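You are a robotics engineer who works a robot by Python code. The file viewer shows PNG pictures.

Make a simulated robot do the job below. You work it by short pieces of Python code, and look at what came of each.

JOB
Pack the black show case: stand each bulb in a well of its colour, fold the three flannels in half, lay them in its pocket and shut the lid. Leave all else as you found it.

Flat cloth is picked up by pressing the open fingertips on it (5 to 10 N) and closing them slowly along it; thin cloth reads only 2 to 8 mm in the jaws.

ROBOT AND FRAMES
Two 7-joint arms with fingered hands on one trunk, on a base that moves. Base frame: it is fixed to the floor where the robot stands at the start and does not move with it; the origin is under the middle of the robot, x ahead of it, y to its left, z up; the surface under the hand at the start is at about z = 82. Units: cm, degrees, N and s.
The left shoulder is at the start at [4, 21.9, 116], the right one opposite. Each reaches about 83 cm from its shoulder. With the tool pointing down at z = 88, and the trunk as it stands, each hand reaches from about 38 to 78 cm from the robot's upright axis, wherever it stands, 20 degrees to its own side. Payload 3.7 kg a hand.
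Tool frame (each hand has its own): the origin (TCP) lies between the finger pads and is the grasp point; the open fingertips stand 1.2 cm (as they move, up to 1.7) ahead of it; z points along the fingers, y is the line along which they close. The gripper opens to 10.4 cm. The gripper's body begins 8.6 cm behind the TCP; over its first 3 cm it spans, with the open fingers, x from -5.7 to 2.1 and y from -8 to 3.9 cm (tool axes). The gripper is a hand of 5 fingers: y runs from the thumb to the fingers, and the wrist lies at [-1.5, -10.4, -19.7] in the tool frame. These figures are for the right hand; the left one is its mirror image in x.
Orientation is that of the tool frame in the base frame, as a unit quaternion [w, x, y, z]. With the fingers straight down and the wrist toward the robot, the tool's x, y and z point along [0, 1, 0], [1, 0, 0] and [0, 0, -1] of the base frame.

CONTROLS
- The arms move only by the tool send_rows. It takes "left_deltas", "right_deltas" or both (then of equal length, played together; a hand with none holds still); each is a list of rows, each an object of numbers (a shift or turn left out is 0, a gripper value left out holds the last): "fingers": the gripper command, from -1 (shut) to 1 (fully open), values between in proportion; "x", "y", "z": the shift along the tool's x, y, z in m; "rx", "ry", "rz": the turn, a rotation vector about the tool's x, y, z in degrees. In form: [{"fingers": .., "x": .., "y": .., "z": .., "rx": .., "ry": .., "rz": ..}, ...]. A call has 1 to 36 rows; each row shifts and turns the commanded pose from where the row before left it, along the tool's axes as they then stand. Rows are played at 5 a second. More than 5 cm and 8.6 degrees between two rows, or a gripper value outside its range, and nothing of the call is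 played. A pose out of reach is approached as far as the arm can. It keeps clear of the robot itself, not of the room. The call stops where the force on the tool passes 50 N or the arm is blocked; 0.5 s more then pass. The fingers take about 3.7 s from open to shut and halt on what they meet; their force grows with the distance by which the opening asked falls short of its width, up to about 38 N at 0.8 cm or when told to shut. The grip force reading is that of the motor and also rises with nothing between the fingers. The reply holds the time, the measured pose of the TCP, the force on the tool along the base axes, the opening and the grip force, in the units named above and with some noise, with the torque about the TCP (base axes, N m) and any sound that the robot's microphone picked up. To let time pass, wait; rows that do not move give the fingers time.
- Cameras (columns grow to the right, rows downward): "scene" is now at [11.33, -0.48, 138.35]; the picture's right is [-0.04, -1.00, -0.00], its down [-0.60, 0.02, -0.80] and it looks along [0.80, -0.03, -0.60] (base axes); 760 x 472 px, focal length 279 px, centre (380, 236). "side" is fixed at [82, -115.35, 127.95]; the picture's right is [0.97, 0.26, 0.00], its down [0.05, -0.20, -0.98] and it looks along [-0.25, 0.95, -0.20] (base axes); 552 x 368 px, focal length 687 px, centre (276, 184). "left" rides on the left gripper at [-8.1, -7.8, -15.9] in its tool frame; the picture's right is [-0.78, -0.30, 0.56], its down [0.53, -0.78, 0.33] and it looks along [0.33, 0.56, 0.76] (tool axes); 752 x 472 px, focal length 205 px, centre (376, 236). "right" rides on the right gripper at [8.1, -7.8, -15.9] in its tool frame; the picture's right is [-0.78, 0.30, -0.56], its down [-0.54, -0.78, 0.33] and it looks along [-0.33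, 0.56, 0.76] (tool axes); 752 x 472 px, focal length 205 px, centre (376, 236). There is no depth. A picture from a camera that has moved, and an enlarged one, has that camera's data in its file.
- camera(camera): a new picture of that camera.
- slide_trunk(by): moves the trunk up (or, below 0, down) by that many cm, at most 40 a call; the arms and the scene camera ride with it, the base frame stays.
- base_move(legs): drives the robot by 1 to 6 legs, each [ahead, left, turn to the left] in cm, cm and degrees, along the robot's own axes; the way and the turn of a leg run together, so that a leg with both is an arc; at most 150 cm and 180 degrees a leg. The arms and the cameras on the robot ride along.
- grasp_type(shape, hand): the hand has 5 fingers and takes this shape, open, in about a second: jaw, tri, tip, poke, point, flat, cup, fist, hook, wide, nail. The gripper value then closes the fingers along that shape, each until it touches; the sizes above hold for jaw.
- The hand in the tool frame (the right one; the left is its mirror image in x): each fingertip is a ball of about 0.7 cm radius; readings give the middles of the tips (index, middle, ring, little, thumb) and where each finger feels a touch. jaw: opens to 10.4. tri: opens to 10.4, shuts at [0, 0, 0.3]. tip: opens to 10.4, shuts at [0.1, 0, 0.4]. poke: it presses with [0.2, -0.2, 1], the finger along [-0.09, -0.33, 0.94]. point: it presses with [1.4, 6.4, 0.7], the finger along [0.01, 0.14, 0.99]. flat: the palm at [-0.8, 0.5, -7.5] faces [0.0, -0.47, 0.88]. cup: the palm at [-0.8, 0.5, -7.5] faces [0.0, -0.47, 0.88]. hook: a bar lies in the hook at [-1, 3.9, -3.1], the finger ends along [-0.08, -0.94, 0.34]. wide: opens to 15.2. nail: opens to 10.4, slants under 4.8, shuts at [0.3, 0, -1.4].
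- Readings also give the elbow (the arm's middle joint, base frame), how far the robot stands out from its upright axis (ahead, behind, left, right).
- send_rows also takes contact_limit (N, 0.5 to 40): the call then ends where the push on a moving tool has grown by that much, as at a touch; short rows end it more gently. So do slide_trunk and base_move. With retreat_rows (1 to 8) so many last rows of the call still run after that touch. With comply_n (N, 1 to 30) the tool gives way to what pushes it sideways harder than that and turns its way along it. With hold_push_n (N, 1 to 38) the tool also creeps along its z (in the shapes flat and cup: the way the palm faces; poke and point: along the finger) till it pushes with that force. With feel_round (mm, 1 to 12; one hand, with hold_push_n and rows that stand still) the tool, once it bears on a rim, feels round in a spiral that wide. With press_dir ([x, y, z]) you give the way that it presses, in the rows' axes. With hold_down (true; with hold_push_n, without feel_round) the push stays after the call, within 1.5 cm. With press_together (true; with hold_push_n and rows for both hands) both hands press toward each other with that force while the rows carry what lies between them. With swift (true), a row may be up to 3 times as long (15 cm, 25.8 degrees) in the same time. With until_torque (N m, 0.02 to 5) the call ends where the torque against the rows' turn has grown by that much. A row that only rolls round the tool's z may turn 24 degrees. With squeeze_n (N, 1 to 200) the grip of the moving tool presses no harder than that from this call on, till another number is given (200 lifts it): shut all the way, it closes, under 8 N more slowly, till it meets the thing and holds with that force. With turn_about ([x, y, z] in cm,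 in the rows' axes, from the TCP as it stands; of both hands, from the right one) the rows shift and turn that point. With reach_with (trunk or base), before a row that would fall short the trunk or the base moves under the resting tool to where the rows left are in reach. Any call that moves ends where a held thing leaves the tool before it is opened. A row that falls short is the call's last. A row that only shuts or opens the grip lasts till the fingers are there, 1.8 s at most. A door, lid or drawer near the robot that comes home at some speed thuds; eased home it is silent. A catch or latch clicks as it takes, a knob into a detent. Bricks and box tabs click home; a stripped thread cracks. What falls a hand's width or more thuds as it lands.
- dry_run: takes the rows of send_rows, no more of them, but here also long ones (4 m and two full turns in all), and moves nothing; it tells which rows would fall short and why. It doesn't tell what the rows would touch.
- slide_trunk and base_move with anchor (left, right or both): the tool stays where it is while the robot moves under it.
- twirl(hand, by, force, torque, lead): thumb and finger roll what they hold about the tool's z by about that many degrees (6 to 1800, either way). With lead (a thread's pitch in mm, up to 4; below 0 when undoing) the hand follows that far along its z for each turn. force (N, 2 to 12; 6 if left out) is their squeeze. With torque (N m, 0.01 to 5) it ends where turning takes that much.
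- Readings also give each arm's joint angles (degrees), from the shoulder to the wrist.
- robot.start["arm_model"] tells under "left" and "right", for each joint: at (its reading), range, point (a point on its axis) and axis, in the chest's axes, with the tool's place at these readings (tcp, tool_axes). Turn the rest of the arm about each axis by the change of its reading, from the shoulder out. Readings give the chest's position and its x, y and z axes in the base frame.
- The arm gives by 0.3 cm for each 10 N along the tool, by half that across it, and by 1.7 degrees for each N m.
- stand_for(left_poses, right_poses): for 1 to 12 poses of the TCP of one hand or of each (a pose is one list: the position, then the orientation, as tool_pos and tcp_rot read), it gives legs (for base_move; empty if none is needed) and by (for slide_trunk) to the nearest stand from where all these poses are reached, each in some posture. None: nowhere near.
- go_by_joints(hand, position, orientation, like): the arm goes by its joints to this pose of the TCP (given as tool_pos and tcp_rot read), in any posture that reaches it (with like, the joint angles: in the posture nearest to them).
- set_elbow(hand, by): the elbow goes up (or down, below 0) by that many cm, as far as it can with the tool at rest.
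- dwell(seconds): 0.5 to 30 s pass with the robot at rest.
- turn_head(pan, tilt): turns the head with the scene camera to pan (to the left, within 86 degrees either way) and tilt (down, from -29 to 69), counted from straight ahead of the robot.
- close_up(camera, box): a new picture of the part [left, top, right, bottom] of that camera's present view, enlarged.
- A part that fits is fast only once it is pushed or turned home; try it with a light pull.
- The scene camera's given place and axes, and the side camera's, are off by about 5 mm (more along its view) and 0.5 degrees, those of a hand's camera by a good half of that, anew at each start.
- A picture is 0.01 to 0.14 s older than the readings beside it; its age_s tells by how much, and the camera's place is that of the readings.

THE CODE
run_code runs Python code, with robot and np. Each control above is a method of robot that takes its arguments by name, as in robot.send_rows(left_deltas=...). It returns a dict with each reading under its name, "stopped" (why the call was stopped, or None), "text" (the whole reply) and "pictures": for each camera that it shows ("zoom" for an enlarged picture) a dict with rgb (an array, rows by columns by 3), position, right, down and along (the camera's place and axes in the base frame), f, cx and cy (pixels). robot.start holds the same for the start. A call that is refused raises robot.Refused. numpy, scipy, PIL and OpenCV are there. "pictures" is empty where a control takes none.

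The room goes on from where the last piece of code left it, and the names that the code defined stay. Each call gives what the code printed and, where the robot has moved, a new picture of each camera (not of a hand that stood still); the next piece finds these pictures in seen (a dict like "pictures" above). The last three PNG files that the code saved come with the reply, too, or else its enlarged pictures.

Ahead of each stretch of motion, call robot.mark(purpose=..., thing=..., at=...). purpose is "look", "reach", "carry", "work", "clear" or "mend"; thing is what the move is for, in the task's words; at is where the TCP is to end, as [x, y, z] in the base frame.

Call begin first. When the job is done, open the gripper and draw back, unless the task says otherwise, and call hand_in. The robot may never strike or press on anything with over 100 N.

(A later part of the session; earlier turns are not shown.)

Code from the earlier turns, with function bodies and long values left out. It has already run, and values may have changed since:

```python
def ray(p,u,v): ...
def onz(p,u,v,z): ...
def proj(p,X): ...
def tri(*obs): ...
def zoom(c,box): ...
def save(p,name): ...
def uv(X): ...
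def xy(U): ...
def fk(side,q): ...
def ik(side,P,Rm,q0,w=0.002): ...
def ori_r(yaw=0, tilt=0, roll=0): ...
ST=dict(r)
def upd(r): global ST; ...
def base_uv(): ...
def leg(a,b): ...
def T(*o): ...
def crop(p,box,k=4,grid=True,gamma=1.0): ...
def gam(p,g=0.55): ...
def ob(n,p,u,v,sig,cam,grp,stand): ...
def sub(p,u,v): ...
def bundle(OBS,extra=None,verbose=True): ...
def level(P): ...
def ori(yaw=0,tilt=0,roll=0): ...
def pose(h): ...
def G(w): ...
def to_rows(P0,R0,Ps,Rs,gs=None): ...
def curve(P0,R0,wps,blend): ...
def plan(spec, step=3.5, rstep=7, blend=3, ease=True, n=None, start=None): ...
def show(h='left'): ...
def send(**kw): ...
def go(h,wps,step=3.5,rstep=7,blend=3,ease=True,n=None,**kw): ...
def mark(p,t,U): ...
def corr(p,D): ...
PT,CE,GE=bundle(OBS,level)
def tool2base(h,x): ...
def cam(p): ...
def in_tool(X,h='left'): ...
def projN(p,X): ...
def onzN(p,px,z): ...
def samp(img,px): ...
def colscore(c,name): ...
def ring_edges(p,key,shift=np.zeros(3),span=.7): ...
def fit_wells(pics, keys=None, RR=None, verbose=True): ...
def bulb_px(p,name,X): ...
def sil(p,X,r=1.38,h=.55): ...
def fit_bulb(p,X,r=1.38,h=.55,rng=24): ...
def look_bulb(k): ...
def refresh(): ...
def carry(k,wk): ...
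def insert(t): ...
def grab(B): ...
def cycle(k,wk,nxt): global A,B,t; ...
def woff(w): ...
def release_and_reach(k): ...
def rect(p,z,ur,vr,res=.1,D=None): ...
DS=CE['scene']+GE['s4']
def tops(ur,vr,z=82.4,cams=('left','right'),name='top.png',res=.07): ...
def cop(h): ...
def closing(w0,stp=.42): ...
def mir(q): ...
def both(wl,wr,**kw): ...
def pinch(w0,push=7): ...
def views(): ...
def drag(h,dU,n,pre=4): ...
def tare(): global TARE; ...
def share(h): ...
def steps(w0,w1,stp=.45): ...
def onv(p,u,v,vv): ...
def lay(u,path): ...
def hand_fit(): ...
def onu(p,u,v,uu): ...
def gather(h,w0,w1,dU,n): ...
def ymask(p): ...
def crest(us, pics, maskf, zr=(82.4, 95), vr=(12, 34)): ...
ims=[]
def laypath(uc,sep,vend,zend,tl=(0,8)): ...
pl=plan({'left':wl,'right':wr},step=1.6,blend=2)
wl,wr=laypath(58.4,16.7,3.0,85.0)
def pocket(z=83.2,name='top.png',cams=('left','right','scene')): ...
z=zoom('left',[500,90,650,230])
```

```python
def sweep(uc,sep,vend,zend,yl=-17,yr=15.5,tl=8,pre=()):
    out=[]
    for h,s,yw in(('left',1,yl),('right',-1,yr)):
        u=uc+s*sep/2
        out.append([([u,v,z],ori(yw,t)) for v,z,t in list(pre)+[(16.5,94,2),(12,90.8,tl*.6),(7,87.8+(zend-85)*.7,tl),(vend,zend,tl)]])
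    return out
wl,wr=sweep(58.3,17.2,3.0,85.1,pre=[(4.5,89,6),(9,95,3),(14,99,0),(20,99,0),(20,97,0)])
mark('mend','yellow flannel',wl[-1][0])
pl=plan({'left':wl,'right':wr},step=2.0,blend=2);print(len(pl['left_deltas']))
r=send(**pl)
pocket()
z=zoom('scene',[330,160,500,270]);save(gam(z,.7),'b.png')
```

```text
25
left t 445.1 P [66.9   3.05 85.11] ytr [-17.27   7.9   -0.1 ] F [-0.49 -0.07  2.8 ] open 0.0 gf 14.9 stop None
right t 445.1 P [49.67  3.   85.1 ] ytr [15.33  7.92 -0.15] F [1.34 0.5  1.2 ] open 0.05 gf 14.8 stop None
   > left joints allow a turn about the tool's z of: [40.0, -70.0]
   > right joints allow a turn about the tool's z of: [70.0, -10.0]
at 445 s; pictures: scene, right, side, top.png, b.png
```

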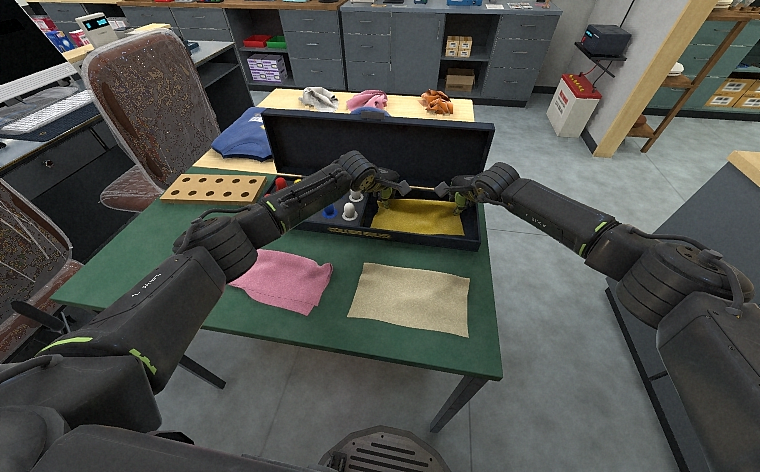

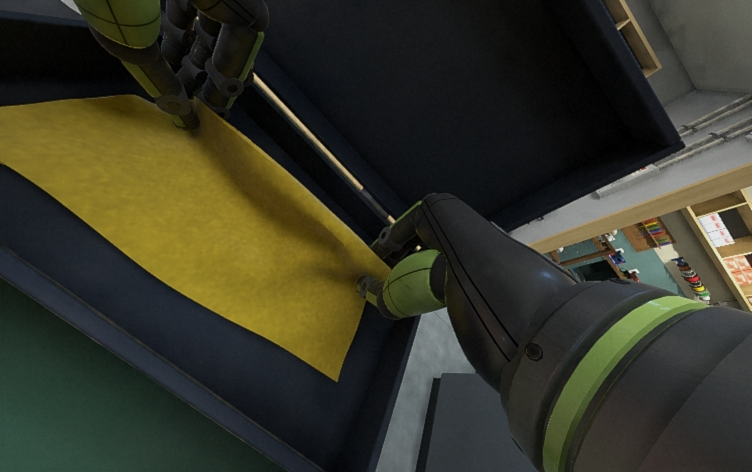

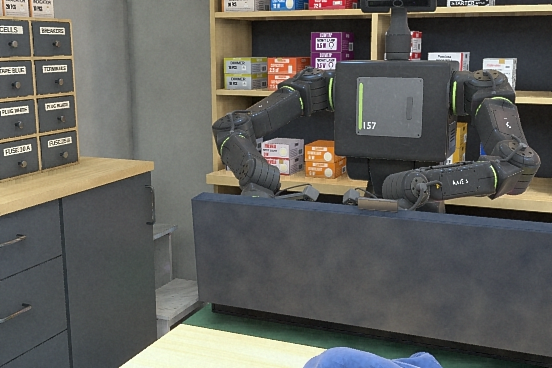

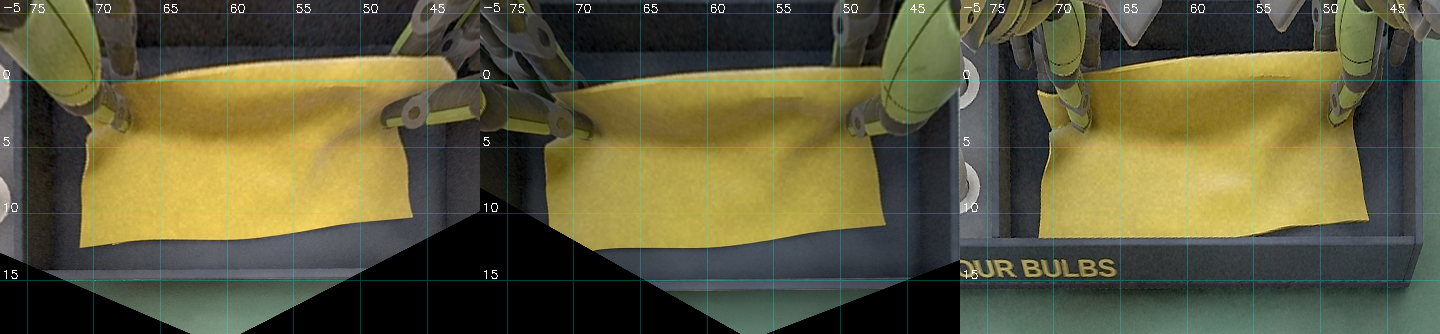

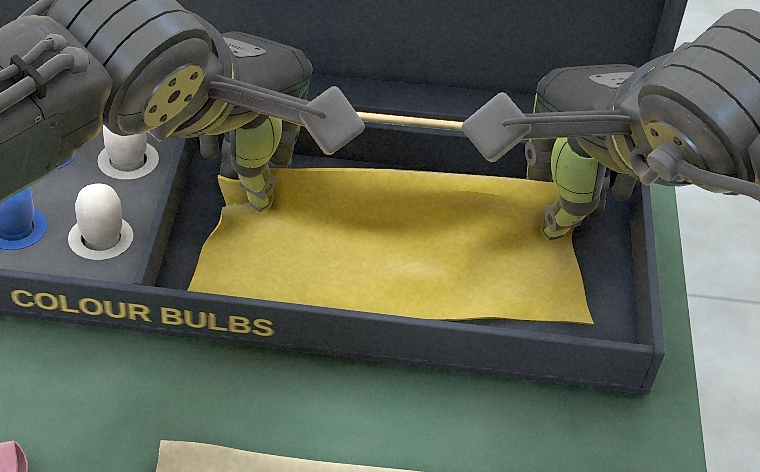

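```python
PL,RL=pose('left');PR,RR=pose('right')
mark('clear','yellow flannel',PL+[0,0,6])
r=send(left_deltas=[dict(fingers=G(3.6),z=-.0015)]*5,right_deltas=[dict(fingers=G(3.6),z=-.0015)]*5)
mark('reach','beige flannel',[67,24,91])
r=both([(PL+[0,0.3,6.5],ori(-17,6),G(3.6)),([67,12,93.5],ori(-18,2),G(5.5)),([67,24,91],ori(-18,0),G(5.5))],
       [(PR+[0,0.3,6.5],ori(16,6),G(3.6)),([49.7,12,93.5],ori(17,2),G(5.5)),([49.7,24,91],ori(17,0),G(5.5))],step=3,blend=2.5)
pocket(name='a.png')
tops((40,76),(16,42),cams=('left','right'),res=.06)
z=zoom('scene',[330,160,500,270]);save(gam(z,.7),'b.png')
```

```text
left t 446.7 P [66.98  3.11 85.77] ytr [-17.16   7.9   -0.1 ] F [ 0.27 -0.47  0.8 ] open 3.62 gf 0.1 stop None
right t 446.7 P [49.63  3.   85.71] ytr [15.33  7.8  -0.14] F [ 0.35 -0.35 -1.2 ] open 3.81 gf 0.0 stop None
   > left joints allow a turn about the tool's z of: [40.0, -80.0]
   > right joints allow a turn about the tool's z of: [70.0, -10.0]
left t 449.3 P [66.97 23.96 90.91] ytr [-17.82   0.31   0.19] F [ 0.26 -0.37  0.8 ] open 5.51 gf 0.0 stop None
right t 449.3 P [49.74 24.09 90.86] ytr [16.8   0.47  0.19] F [ 0.38 -0.55 -1.  ] open 5.48 gf 0.0 stop None
   > left joints allow a turn about the tool's z of: [210.0, -120.0]
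   > right joints allow a turn about the tool's z of: [310.0, -40.0]
at 449 s; pictures: scene, right, left, side, a.png, top.png, b.png
```

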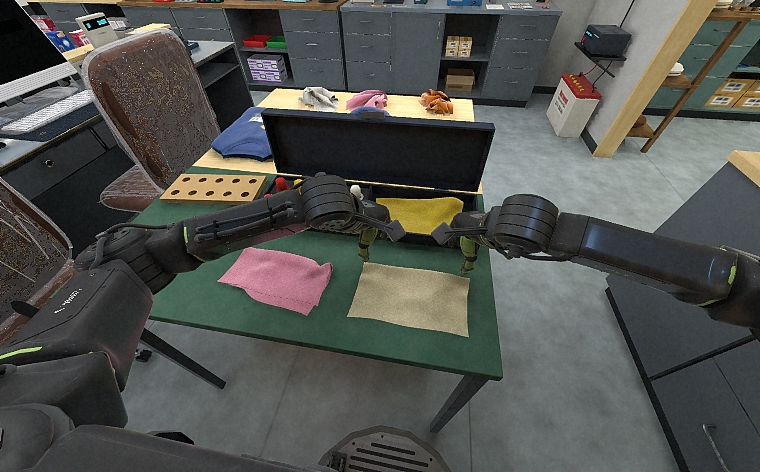

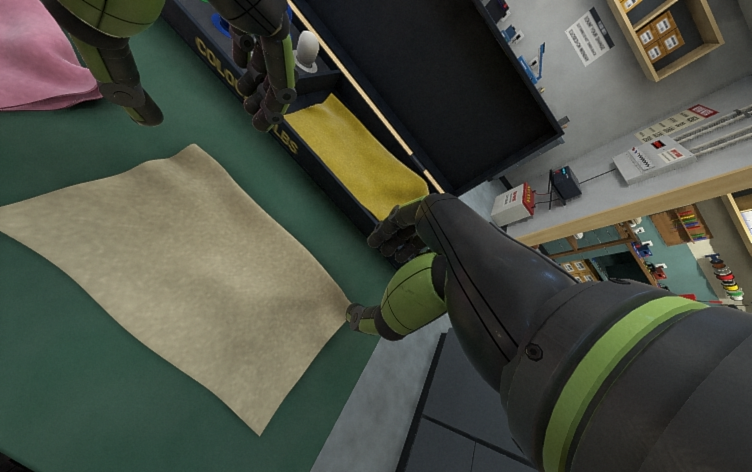

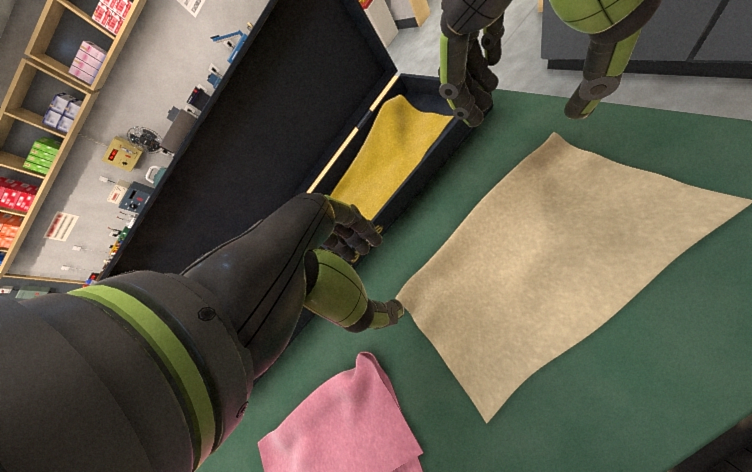

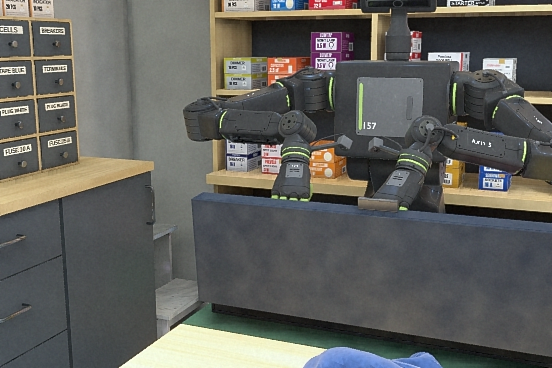

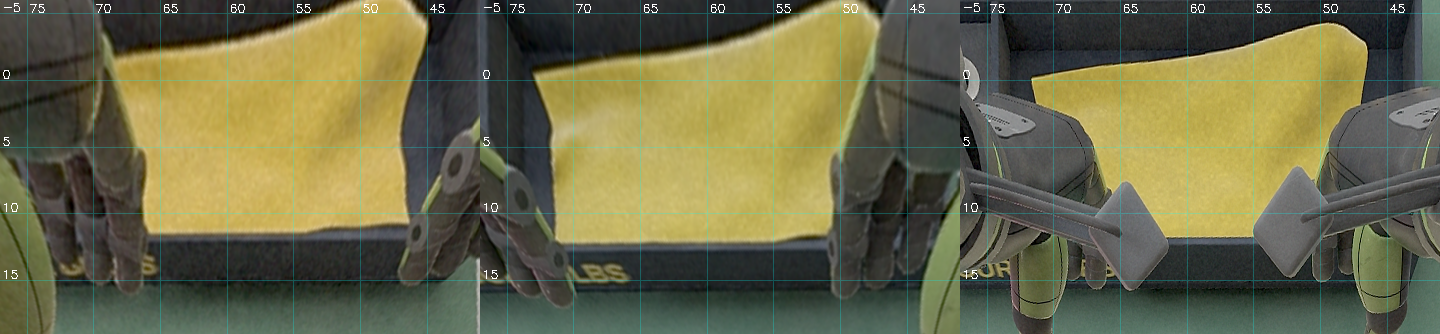

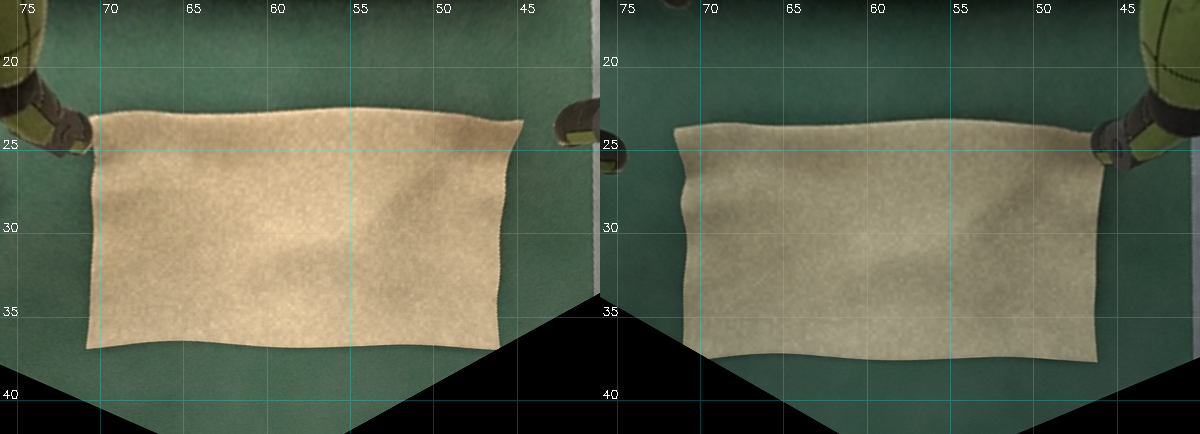

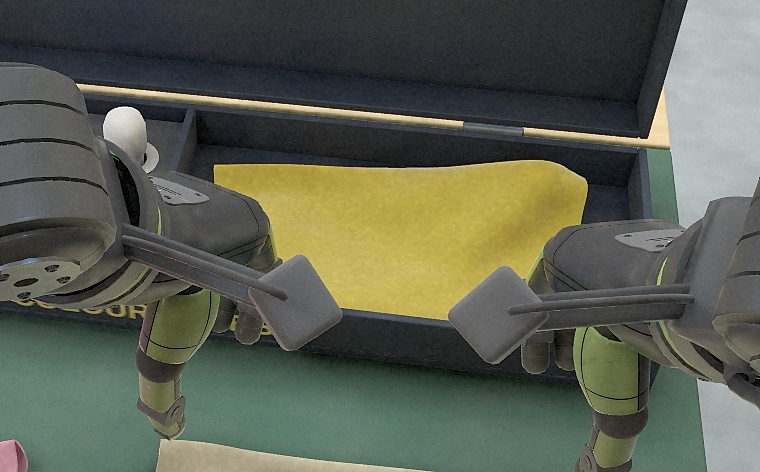

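```python
zr=corr(zoom('right',[150,120,250,190]),CE['right']);zl=corr(zoom('left',[510,110,610,180]),CE['left'])
zs=corr(zoom('scene',[340,245,490,345]),DS)
save(np.hstack([gam(zr,.7),gam(zl,.7)]),'a.png');save(gam(zs,.9),'b.png')
pl_=corr(robot.camera(camera='left')['pictures']['left'],CE['left']);pr_=corr(robot.camera(camera='right')['pictures']['right'],CE['right'])
def bmask(p):
    im=np.asarray(p['rgb']).astype(float);return ((im[...,0]>im[...,1]*0.93)&(im[...,0]>75)&(im[...,2]>im[...,0]*.5))
ims=crest([68,66,58,52,50,48],[zs,pl_,pr_],bmask,zr=(82.4,90),vr=(18,32))
save(np.vstack([np.hstack(ims[:3]),np.hstack(ims[3:])]),'c.png')
```

```text
at 449 s; pictures: a.png, b.png, c.png
```

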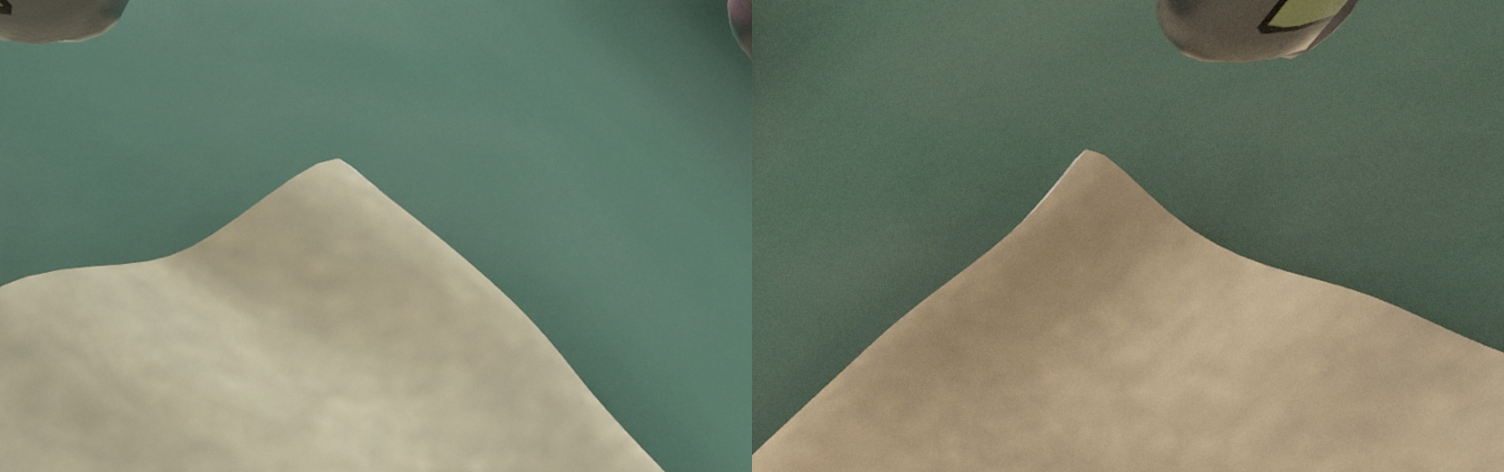

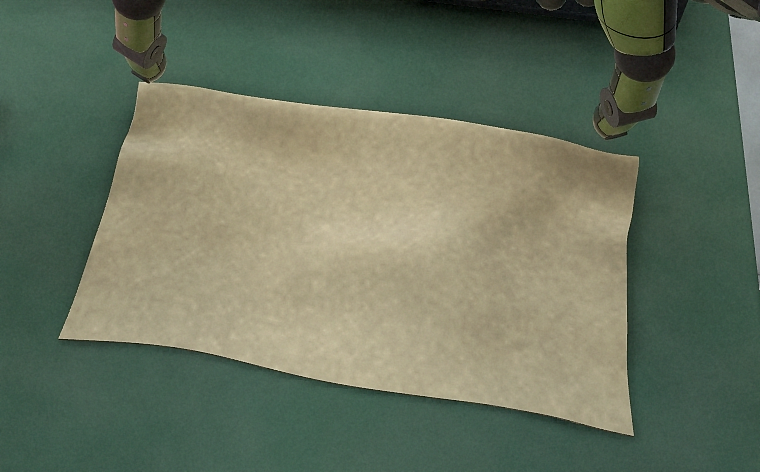

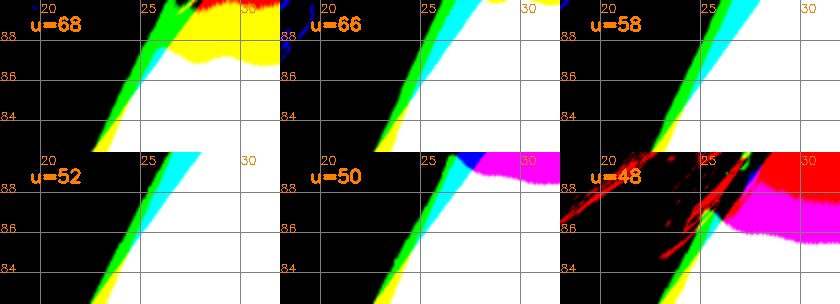

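```python
print('L end',T((zr,338,158),(zs,139,82),(pl_,397,298)))
print('R end',T((zl,334,150),(zs,638,157)))
print('L corner',T((zs,59,339),(pl_,487,422)))
print('R corner',T((zs,633,436),(pr_,259,435)))
print('L dip',T((zr,175,256),(zs,121,148)))
print('R dip',T((zl,490,250),(zs,627,238)))
for h in('left','right'): print(ST[h+'_joint angles'],uv(ST[h+'_elbow']))
```

```text
L end (array([69.8 , 24.54, 84.9 ]), [0.22, 0.15, 0.33])
R end (array([45.64, 23.89, 83.62]), [0.13, 0.13])
L corner (array([71.05, 36.93, 81.7 ]), [0.06, 0.06])
R corner (array([46.33, 37.58, 82.85]), [0.13, 0.13])
L dip (array([70.6 , 26.75, 82.49]), [0.21, 0.21])
R dip (array([45.37, 26.34, 81.23]), [0.72, 0.72])
[61.6, 38.9, -67.1, 115.8, 42.3, -79.6, 51.9] [ 97.96  45.22 104.81]
[76.1, 38.9, -84.8, 115.4, -134.5, 72.7, -116.2] [ 17.22  43.09 110.4 ]
at 449 s; pictures: none, as the robot has not moved
```

```python
RL=ori(-18,-1.5);RR=ori(17,-1.5);th=np.array([0,-3.9,0.3])
PLt=np.array([68.0,28.5,83.6])-RL@th;PRt=np.array([48.5,28.8,83.6])-RR@th
print(PLt,PRt)
mark('reach','beige flannel',PLt)
r=both([(PLt+[0,0,2],RL,G(6.4)),(PLt,RL,G(6.4))],[(PRt+[0,0,2],RR,G(6.4)),(PRt,RR,G(6.4))],step=2.2,blend=1)
mark('work','beige flannel',PLt+[.6,1.2,0])
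r=send(left_deltas=[{}]*3+gather('left',6.4,2.6,[.6,1.2,0],10),right_deltas=[{}]*3+gather('right',6.4,2.6,[-.6,1.2,0],10),hold_push_n=6,squeeze_n=15)
views()
z=zoom('scene',[330,235,490,345]);save(gam(z,.9),'b.png')
tops((40,76),(16,42),cams=('left','right'),res=.06)
for h in('left','right'):
    P,R=pose(h);print(h,np.array(ST[h+'_fingertips'])@R.T+P)
```

```text
[66.79 24.78 83.8 ] [49.64 25.06 83.8 ]
left t 451.0 P [66.84 24.87 83.79] ytr [-18.18  -1.81  -0.31] F [ 0.35 -0.35  0.6 ] open 6.4 gf 0.2 stop None
right t 451.0 P [49.59 25.05 83.84] ytr [17.03 -1.72  0.02] F [ 0.59 -0.62 -0.9 ] open 6.21 gf 0.0 stop None
   > left joints allow a turn about the tool's z of: [200.0, -130.0]
   > right joints allow a turn about the tool's z of: [310.0, -40.0]
left t 454.1 P [67.31 25.87 83.47] ytr [-18.16  -1.17  -0.51] F [-0.48 -3.    6.  ] open 2.11 gf 2.1 stop None
right t 454.1 P [49.1  26.18 83.28] ytr [17.03 -1.25  0.21] F [ 1.26 -2.45  5.9 ] open 2.19 gf 4.3 stop None
   > left_touch: [[-1.02, 1.85, 1.19], -, -, -, -]
   > right_touch: [[1.01, 1.61, 1.1], -, -, -, -]
   > left joints allow a turn about the tool's z of: [210.0, -120.0]
   > right joints allow a turn about the tool's z of: [310.0, -40.0]
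left [[66.16 24.37 83.19]
 [67.8  23.8  83.07]
 [69.42 23.67 83.37]
 [70.84 22.86 84.58]
 [67.64 26.94 83.31]]
right [[50.16 24.87 82.89]
 [48.62 24.11 82.94]
 [47.03 23.81 83.21]
 [45.48 23.24 84.41]
 [49.03 26.68 83.37]]
at 455 s; pictures: scene, right, left, side, a.png, b.png, top.png
```

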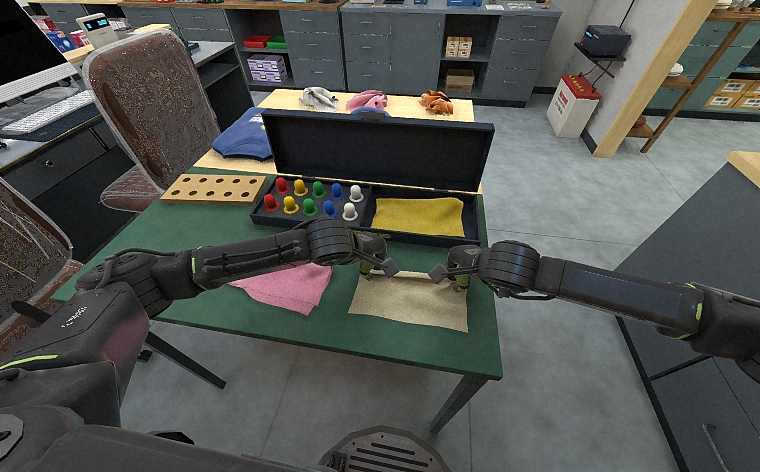

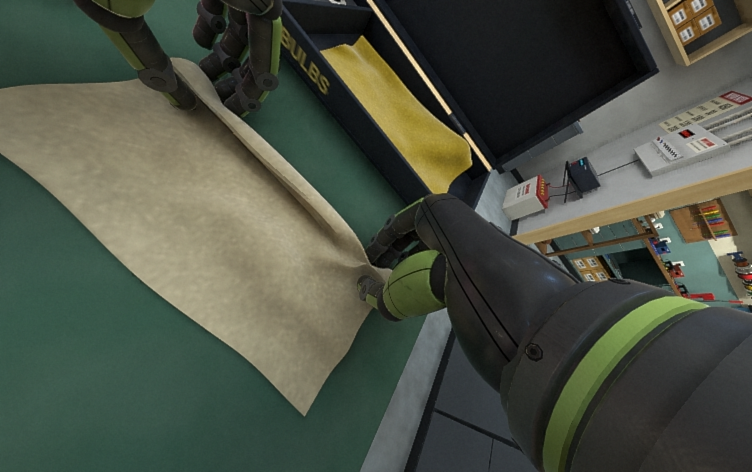

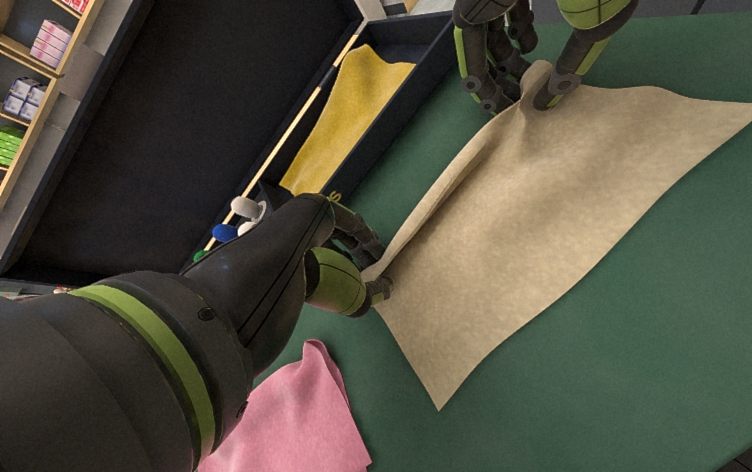

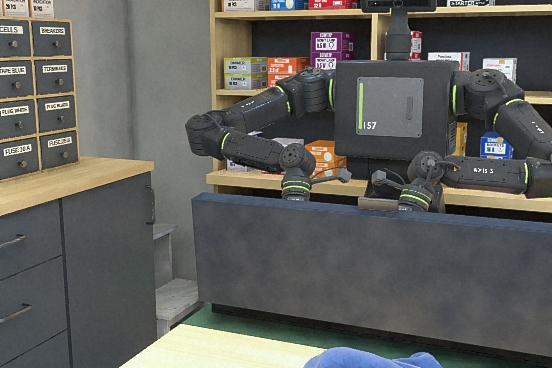

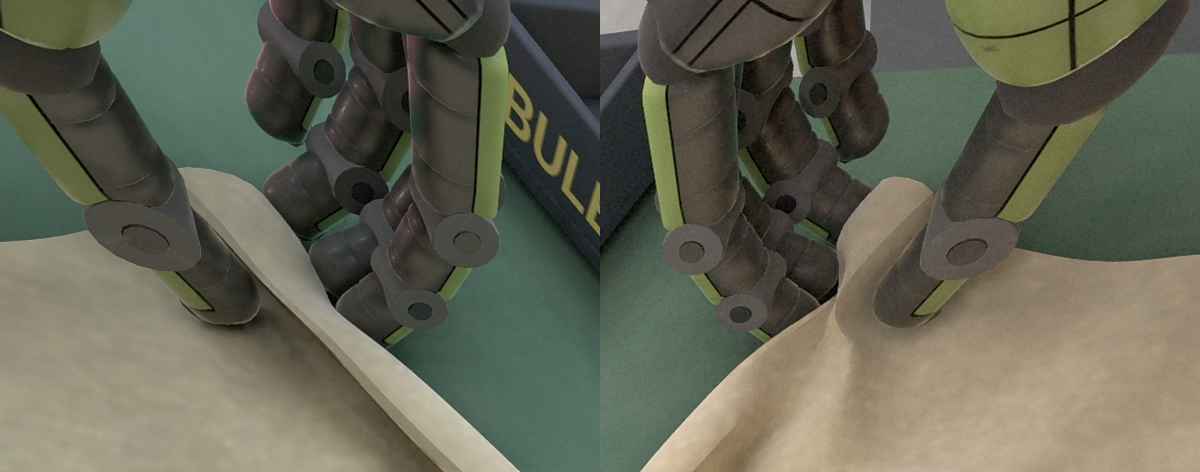

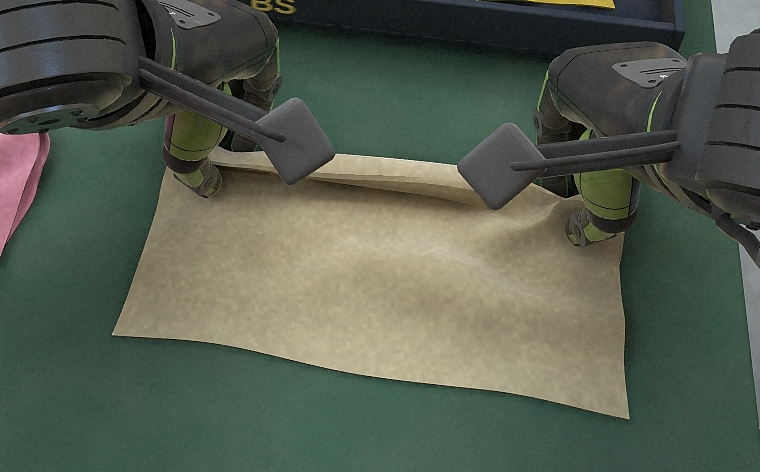

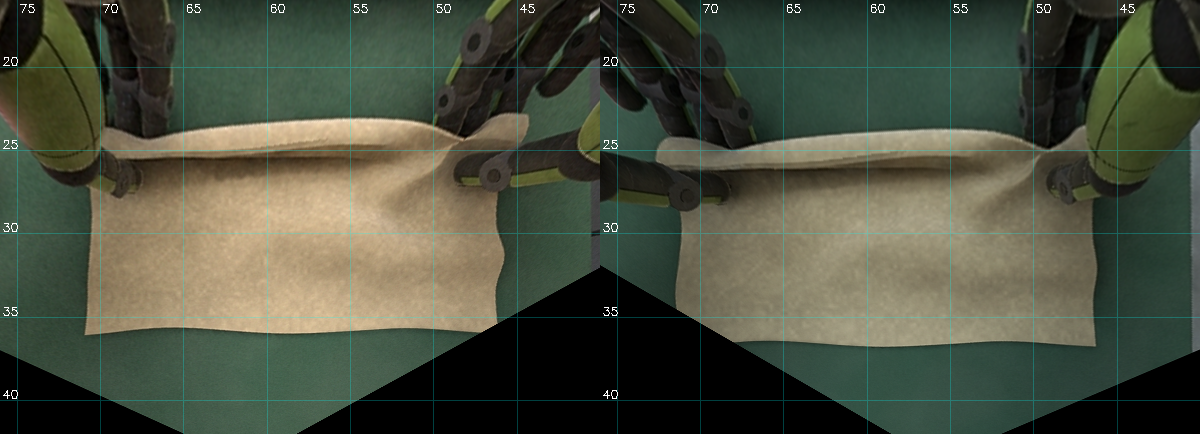

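```python
def shut_rows(h,dv,n=3,still=4):
    rows=drag(h,[0,dv,0],n,pre=0);rows=[dict(x) for x in rows];rows[1 if n>1 else 0]['fingers']=-1
    return rows+[{}]*still
r=send(left_deltas=shut_rows('left',-.9),right_deltas=shut_rows('right',-.7),hold_push_n=5,squeeze_n=15)
views()
tops((40,76),(16,42),cams=('left','right'),res=.06)
for h in('left','right'):
    P,R=pose(h);print(h,np.array(ST[h+'_fingertips'])@R.T+P)
```

```text
left t 456.5 P [67.26 25.19 83.43] ytr [-18.41  -1.62  -0.62] F [-0.5   0.64  6.5 ] open 1.03 gf 15.1 stop None
right t 456.5 P [49.13 25.68 83.32] ytr [17.15 -1.61  0.01] F [2.15 1.22 5.2 ] open 1.32 gf 15.2 stop None
   > left_mean force: [-1.23, 0.86, 4.85]
   > left_touch: [[-1.02, 1.22, 1.11], -, -, -, -]
   > right_mean force: [2.66, 0.46, 4.48]
   > right_touch: [[0.98, 1.2, 1.11], -, -, -, -]
   > left joints allow a turn about the tool's z of: [200.0, -130.0]
   > right joints allow a turn about the tool's z of: [310.0, -40.0]
left [[66.38 24.34 83.04]
 [67.94 23.86 83.07]
 [69.56 23.43 83.33]
 [70.94 22.79 84.55]
 [67.29 25.51 83.38]]
right [[50.08 24.68 83.  ]
 [48.42 24.27 82.98]
 [46.87 23.82 83.26]
 [45.34 23.21 84.54]
 [49.23 26.01 83.43]]
at 456 s; pictures: scene, right, left, side, a.png, top.png
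```

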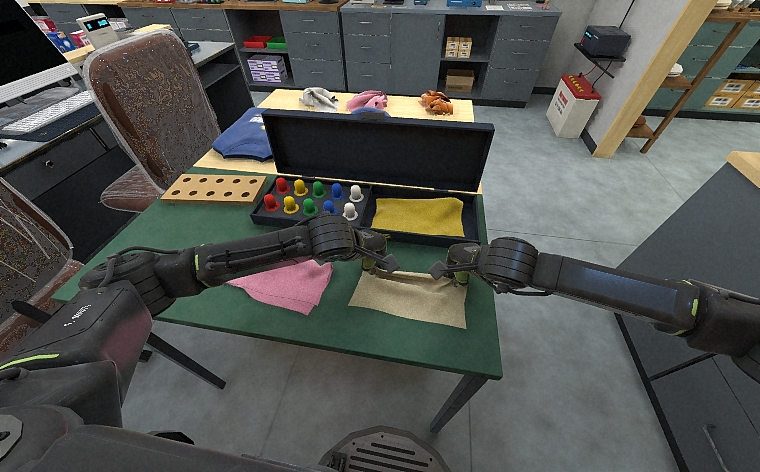

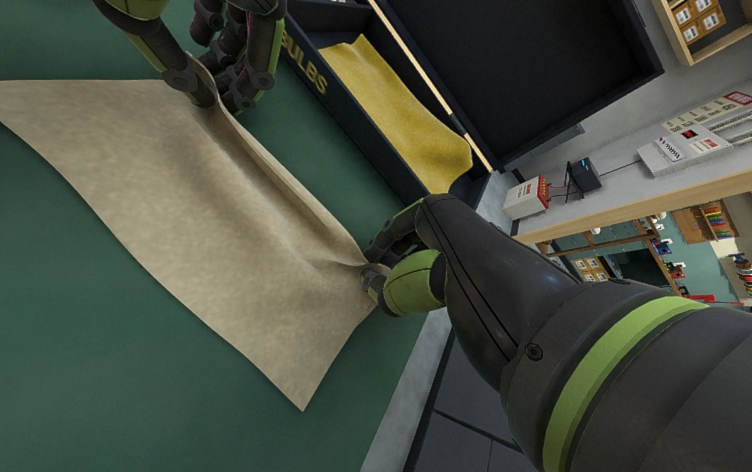

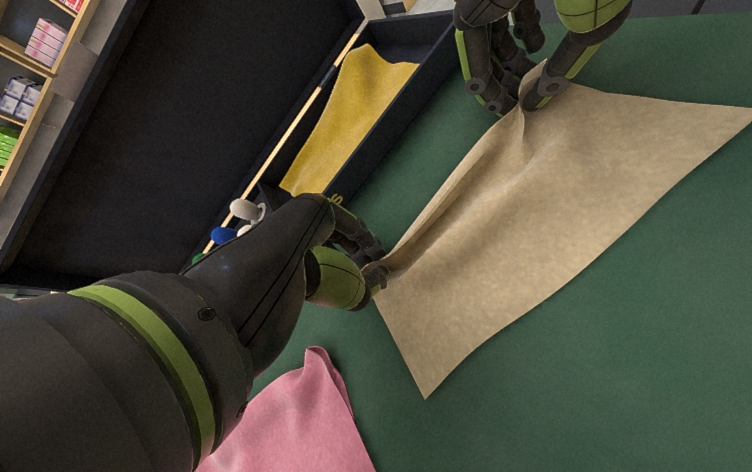

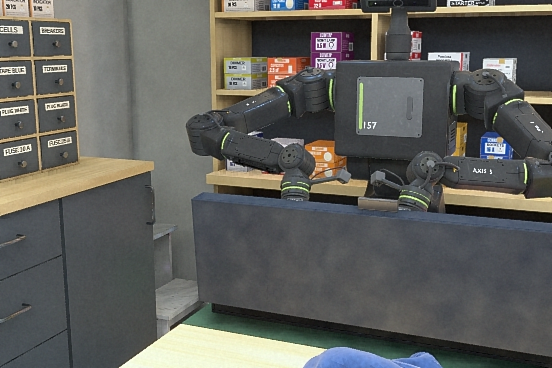

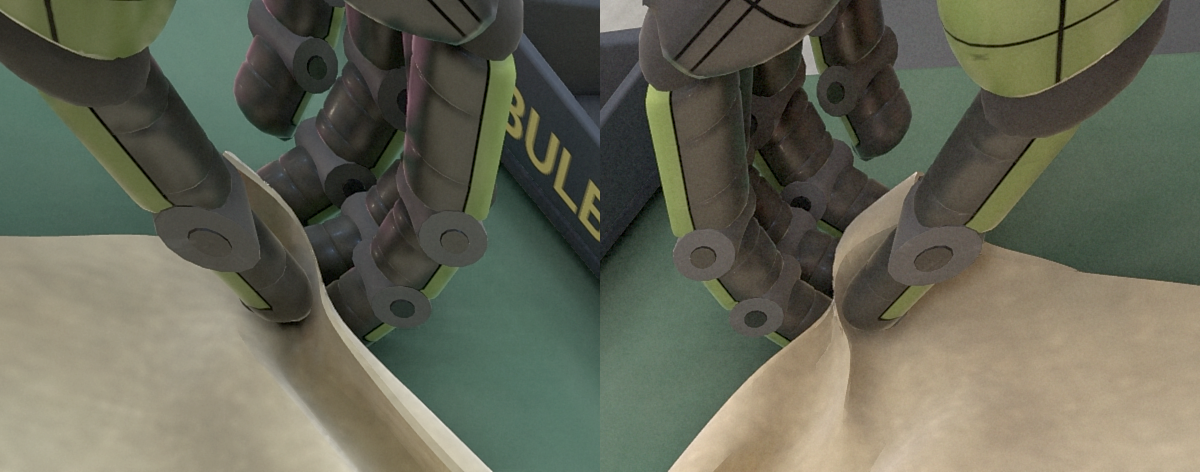

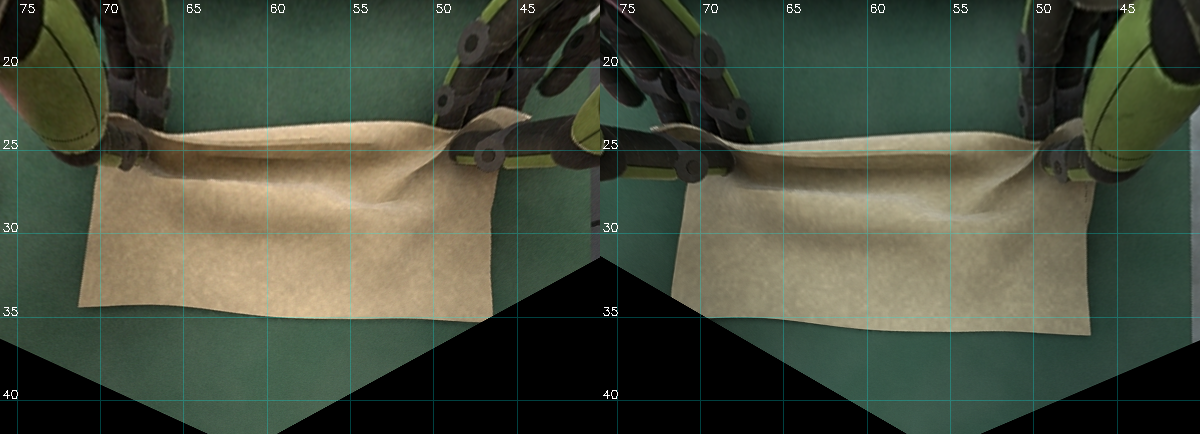

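```python
mark('carry','beige flannel',[67.2,4,86])
r=both([([67.2,25,88],ori(-18,0)),([67.2,21.5,94.5],ori(-17.5,1))],[([49.5,25.3,88],ori(17,0)),([49.5,21.5,94.5],ori(16,1))],step=1.8,blend=2)
views()
z=zoom('scene',[320,170,490,290]);save(gam(z,.8),'b.png')
```

```text
left t 458.9 P [67.24 21.44 94.25] ytr [-17.35   0.79   0.65] F [ 0.28 -0.57  0.5 ] open 0.59 gf 15.2 stop None
right t 458.9 P [49.42 21.42 94.17] ytr [16.11  0.78 -0.4 ] F [ 0.57 -0.42 -1.  ] open 0.84 gf 15.2 stop None
   > left joints allow a turn about the tool's z of: [200.0, -130.0]
   > right joints allow a turn about the tool's z of: [320.0, -30.0]
at 460 s; pictures: scene, right, left, side, a.png, b.png
```

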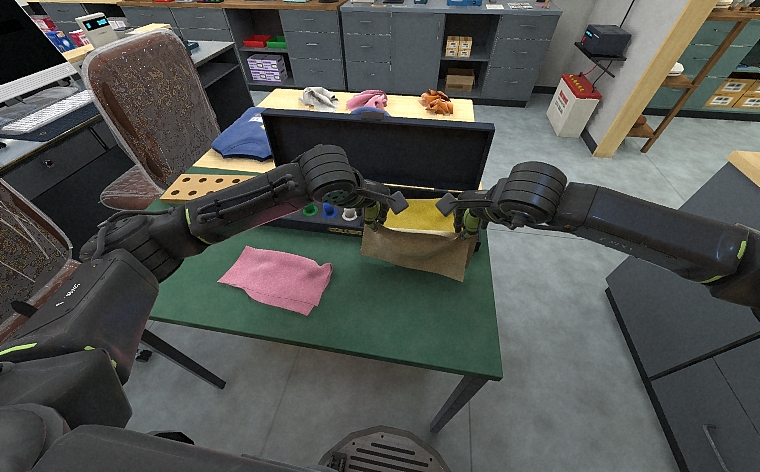

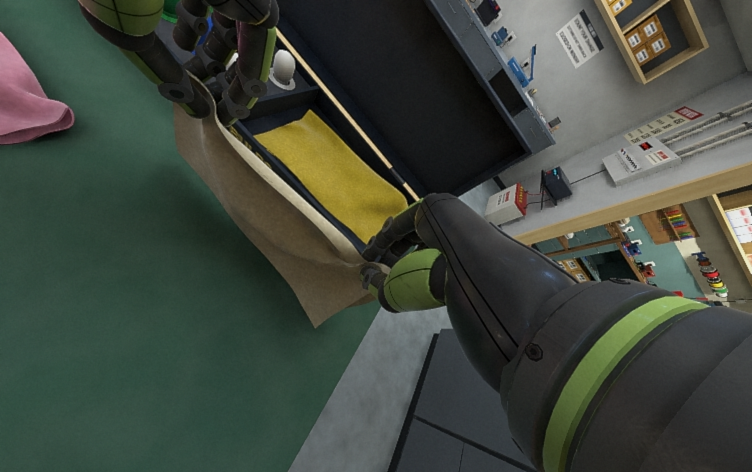

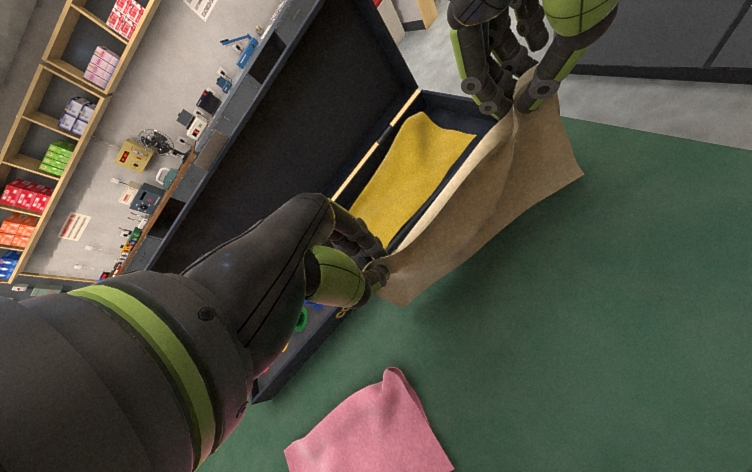

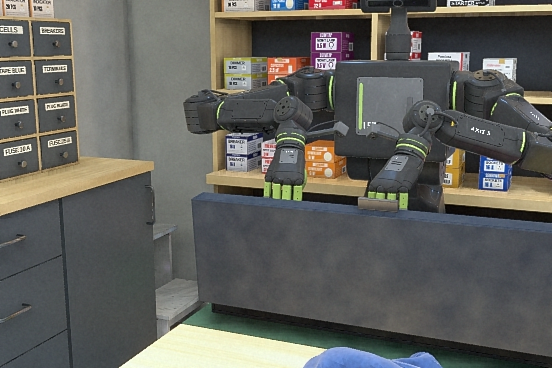

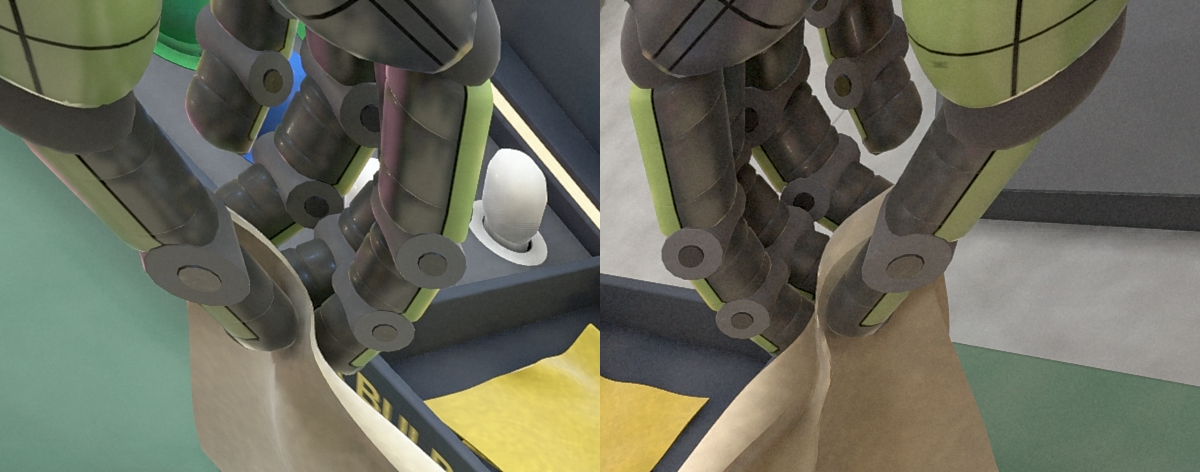

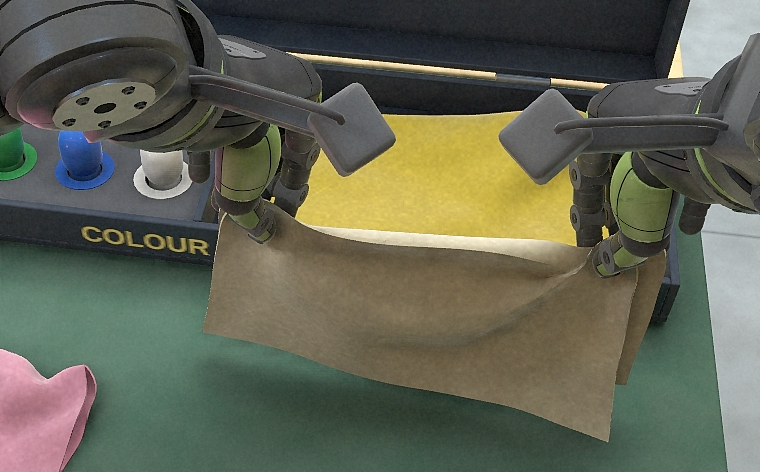

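```python
wl,wr=sweep(58.4,17.7,3.2,85.7,yl=-17,yr=15.5)
pl=plan({'left':wl,'right':wr},step=1.8,blend=2);print(len(pl['left_deltas']))
r=send(**pl)
pocket(z=83.5)
z=zoom('scene',[330,160,500,270]);save(gam(z,.7),'b.png')
```

```text
14
left t 463.8 P [67.33  3.2  85.71] ytr [-17.05   7.9   -0.11] F [ 0.13 -0.18  0.7 ] open 0.59 gf 15.2 stop None
right t 463.8 P [49.56  3.17 85.6 ] ytr [15.53  7.94  0.3 ] F [ 0.92 -0.07 -0.7 ] open 0.84 gf 14.8 stop None
   > left joints allow a turn about the tool's z of: [50.0, -80.0]
   > right joints allow a turn about the tool's z of: [70.0, -10.0]
at 464 s; pictures: scene, right, left, side, top.png, b.png
```

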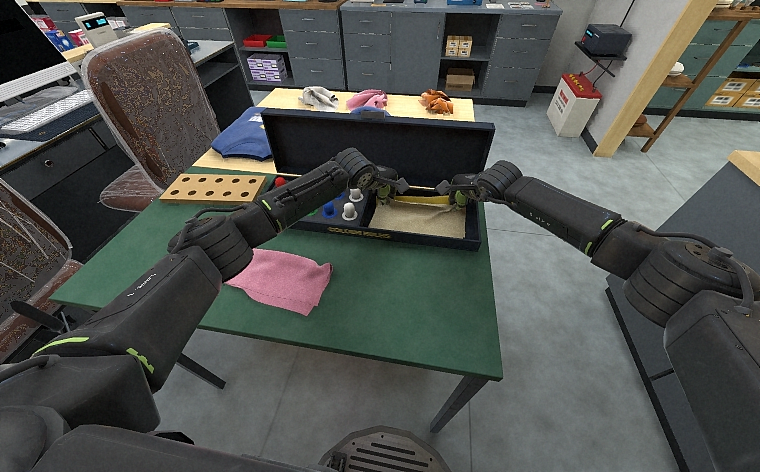

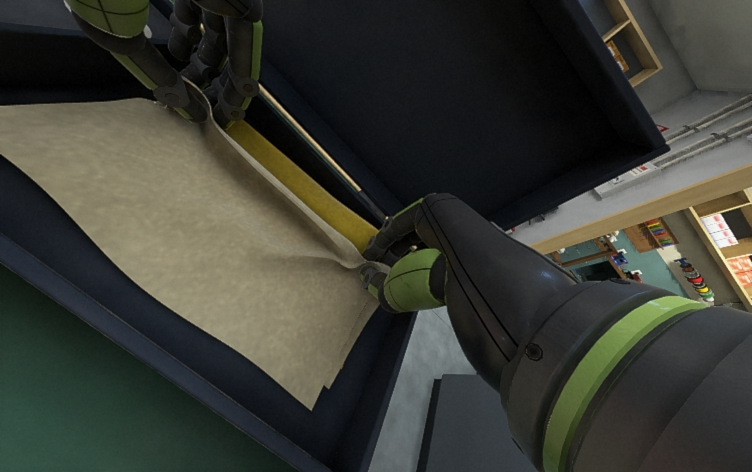

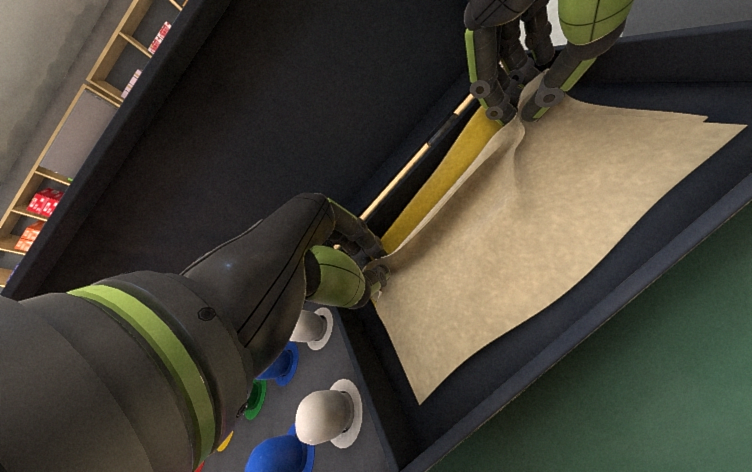

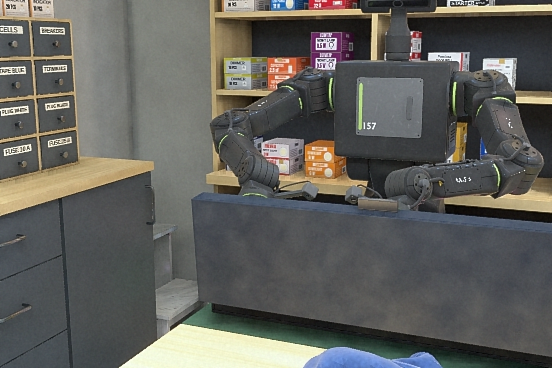

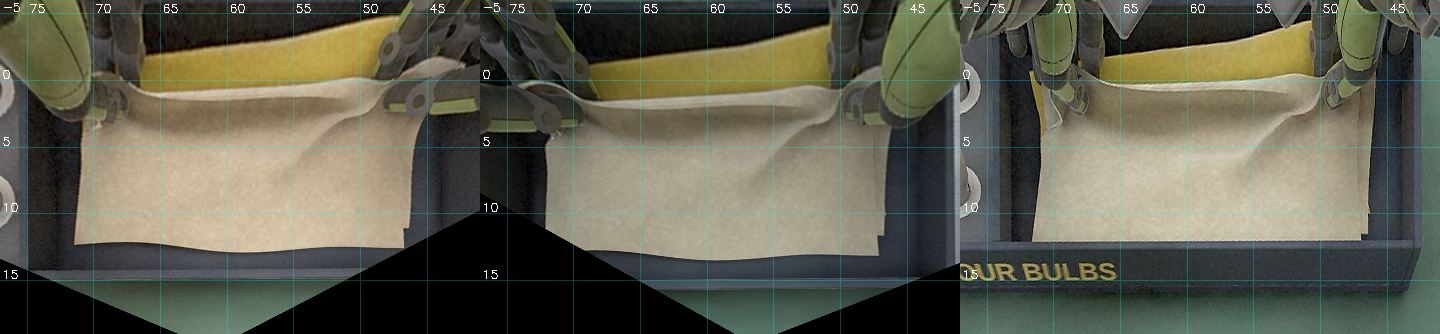

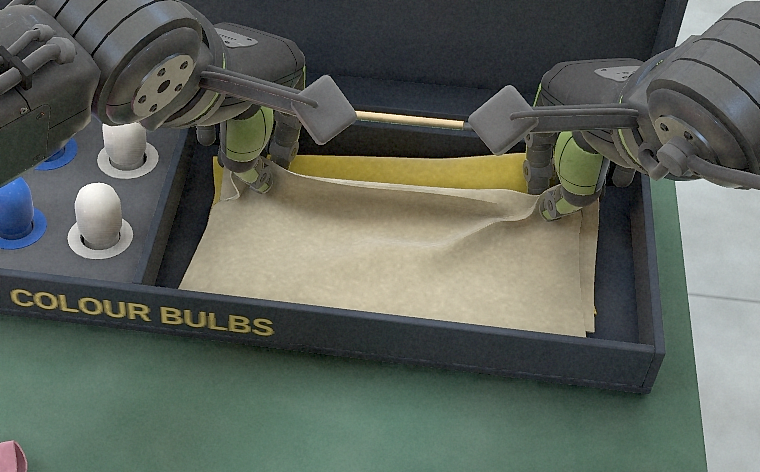

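```python
PL,RL=pose('left');PR,RR=pose('right')
wl=[(PL+[0,0.3,7.5],ori(-17,6)),([70,14,95],ori(-17,2)),([99,25,92],ori(-16,0)),([99,25,83.6],ori(-16,-2))]
wr=[(PR+[0,0.3,7.5],ori(16,6)),([52.5,14,95],ori(17,2)),([81,26,92],ori(18,0)),([81,26,83.6],ori(18,-2))]
pl=plan({'left':wl,'right':wr},step=3.5,blend=3);print(len(pl['left_deltas']))
print(robot.dry_run(**pl)['text'])
```

```text
18
every row is in reach
left fingertips at the last pose, as now bent (base frame): [[100.5, 9.9, 83.0], [102.1, 9.3, 83.1], [103.7, 9.0, 83.4], [105.1, 8.2, 84.6], [101.5, 10.9, 83.5]]
right fingertips at the last pose, as now bent (base frame): [[84.9, 13.0, 83.1], [83.1, 12.9, 83.2], [81.5, 12.9, 83.5], [79.9, 12.5, 84.7], [84.2, 14.2, 83.5]]
at 464 s; pictures: scene, side
```

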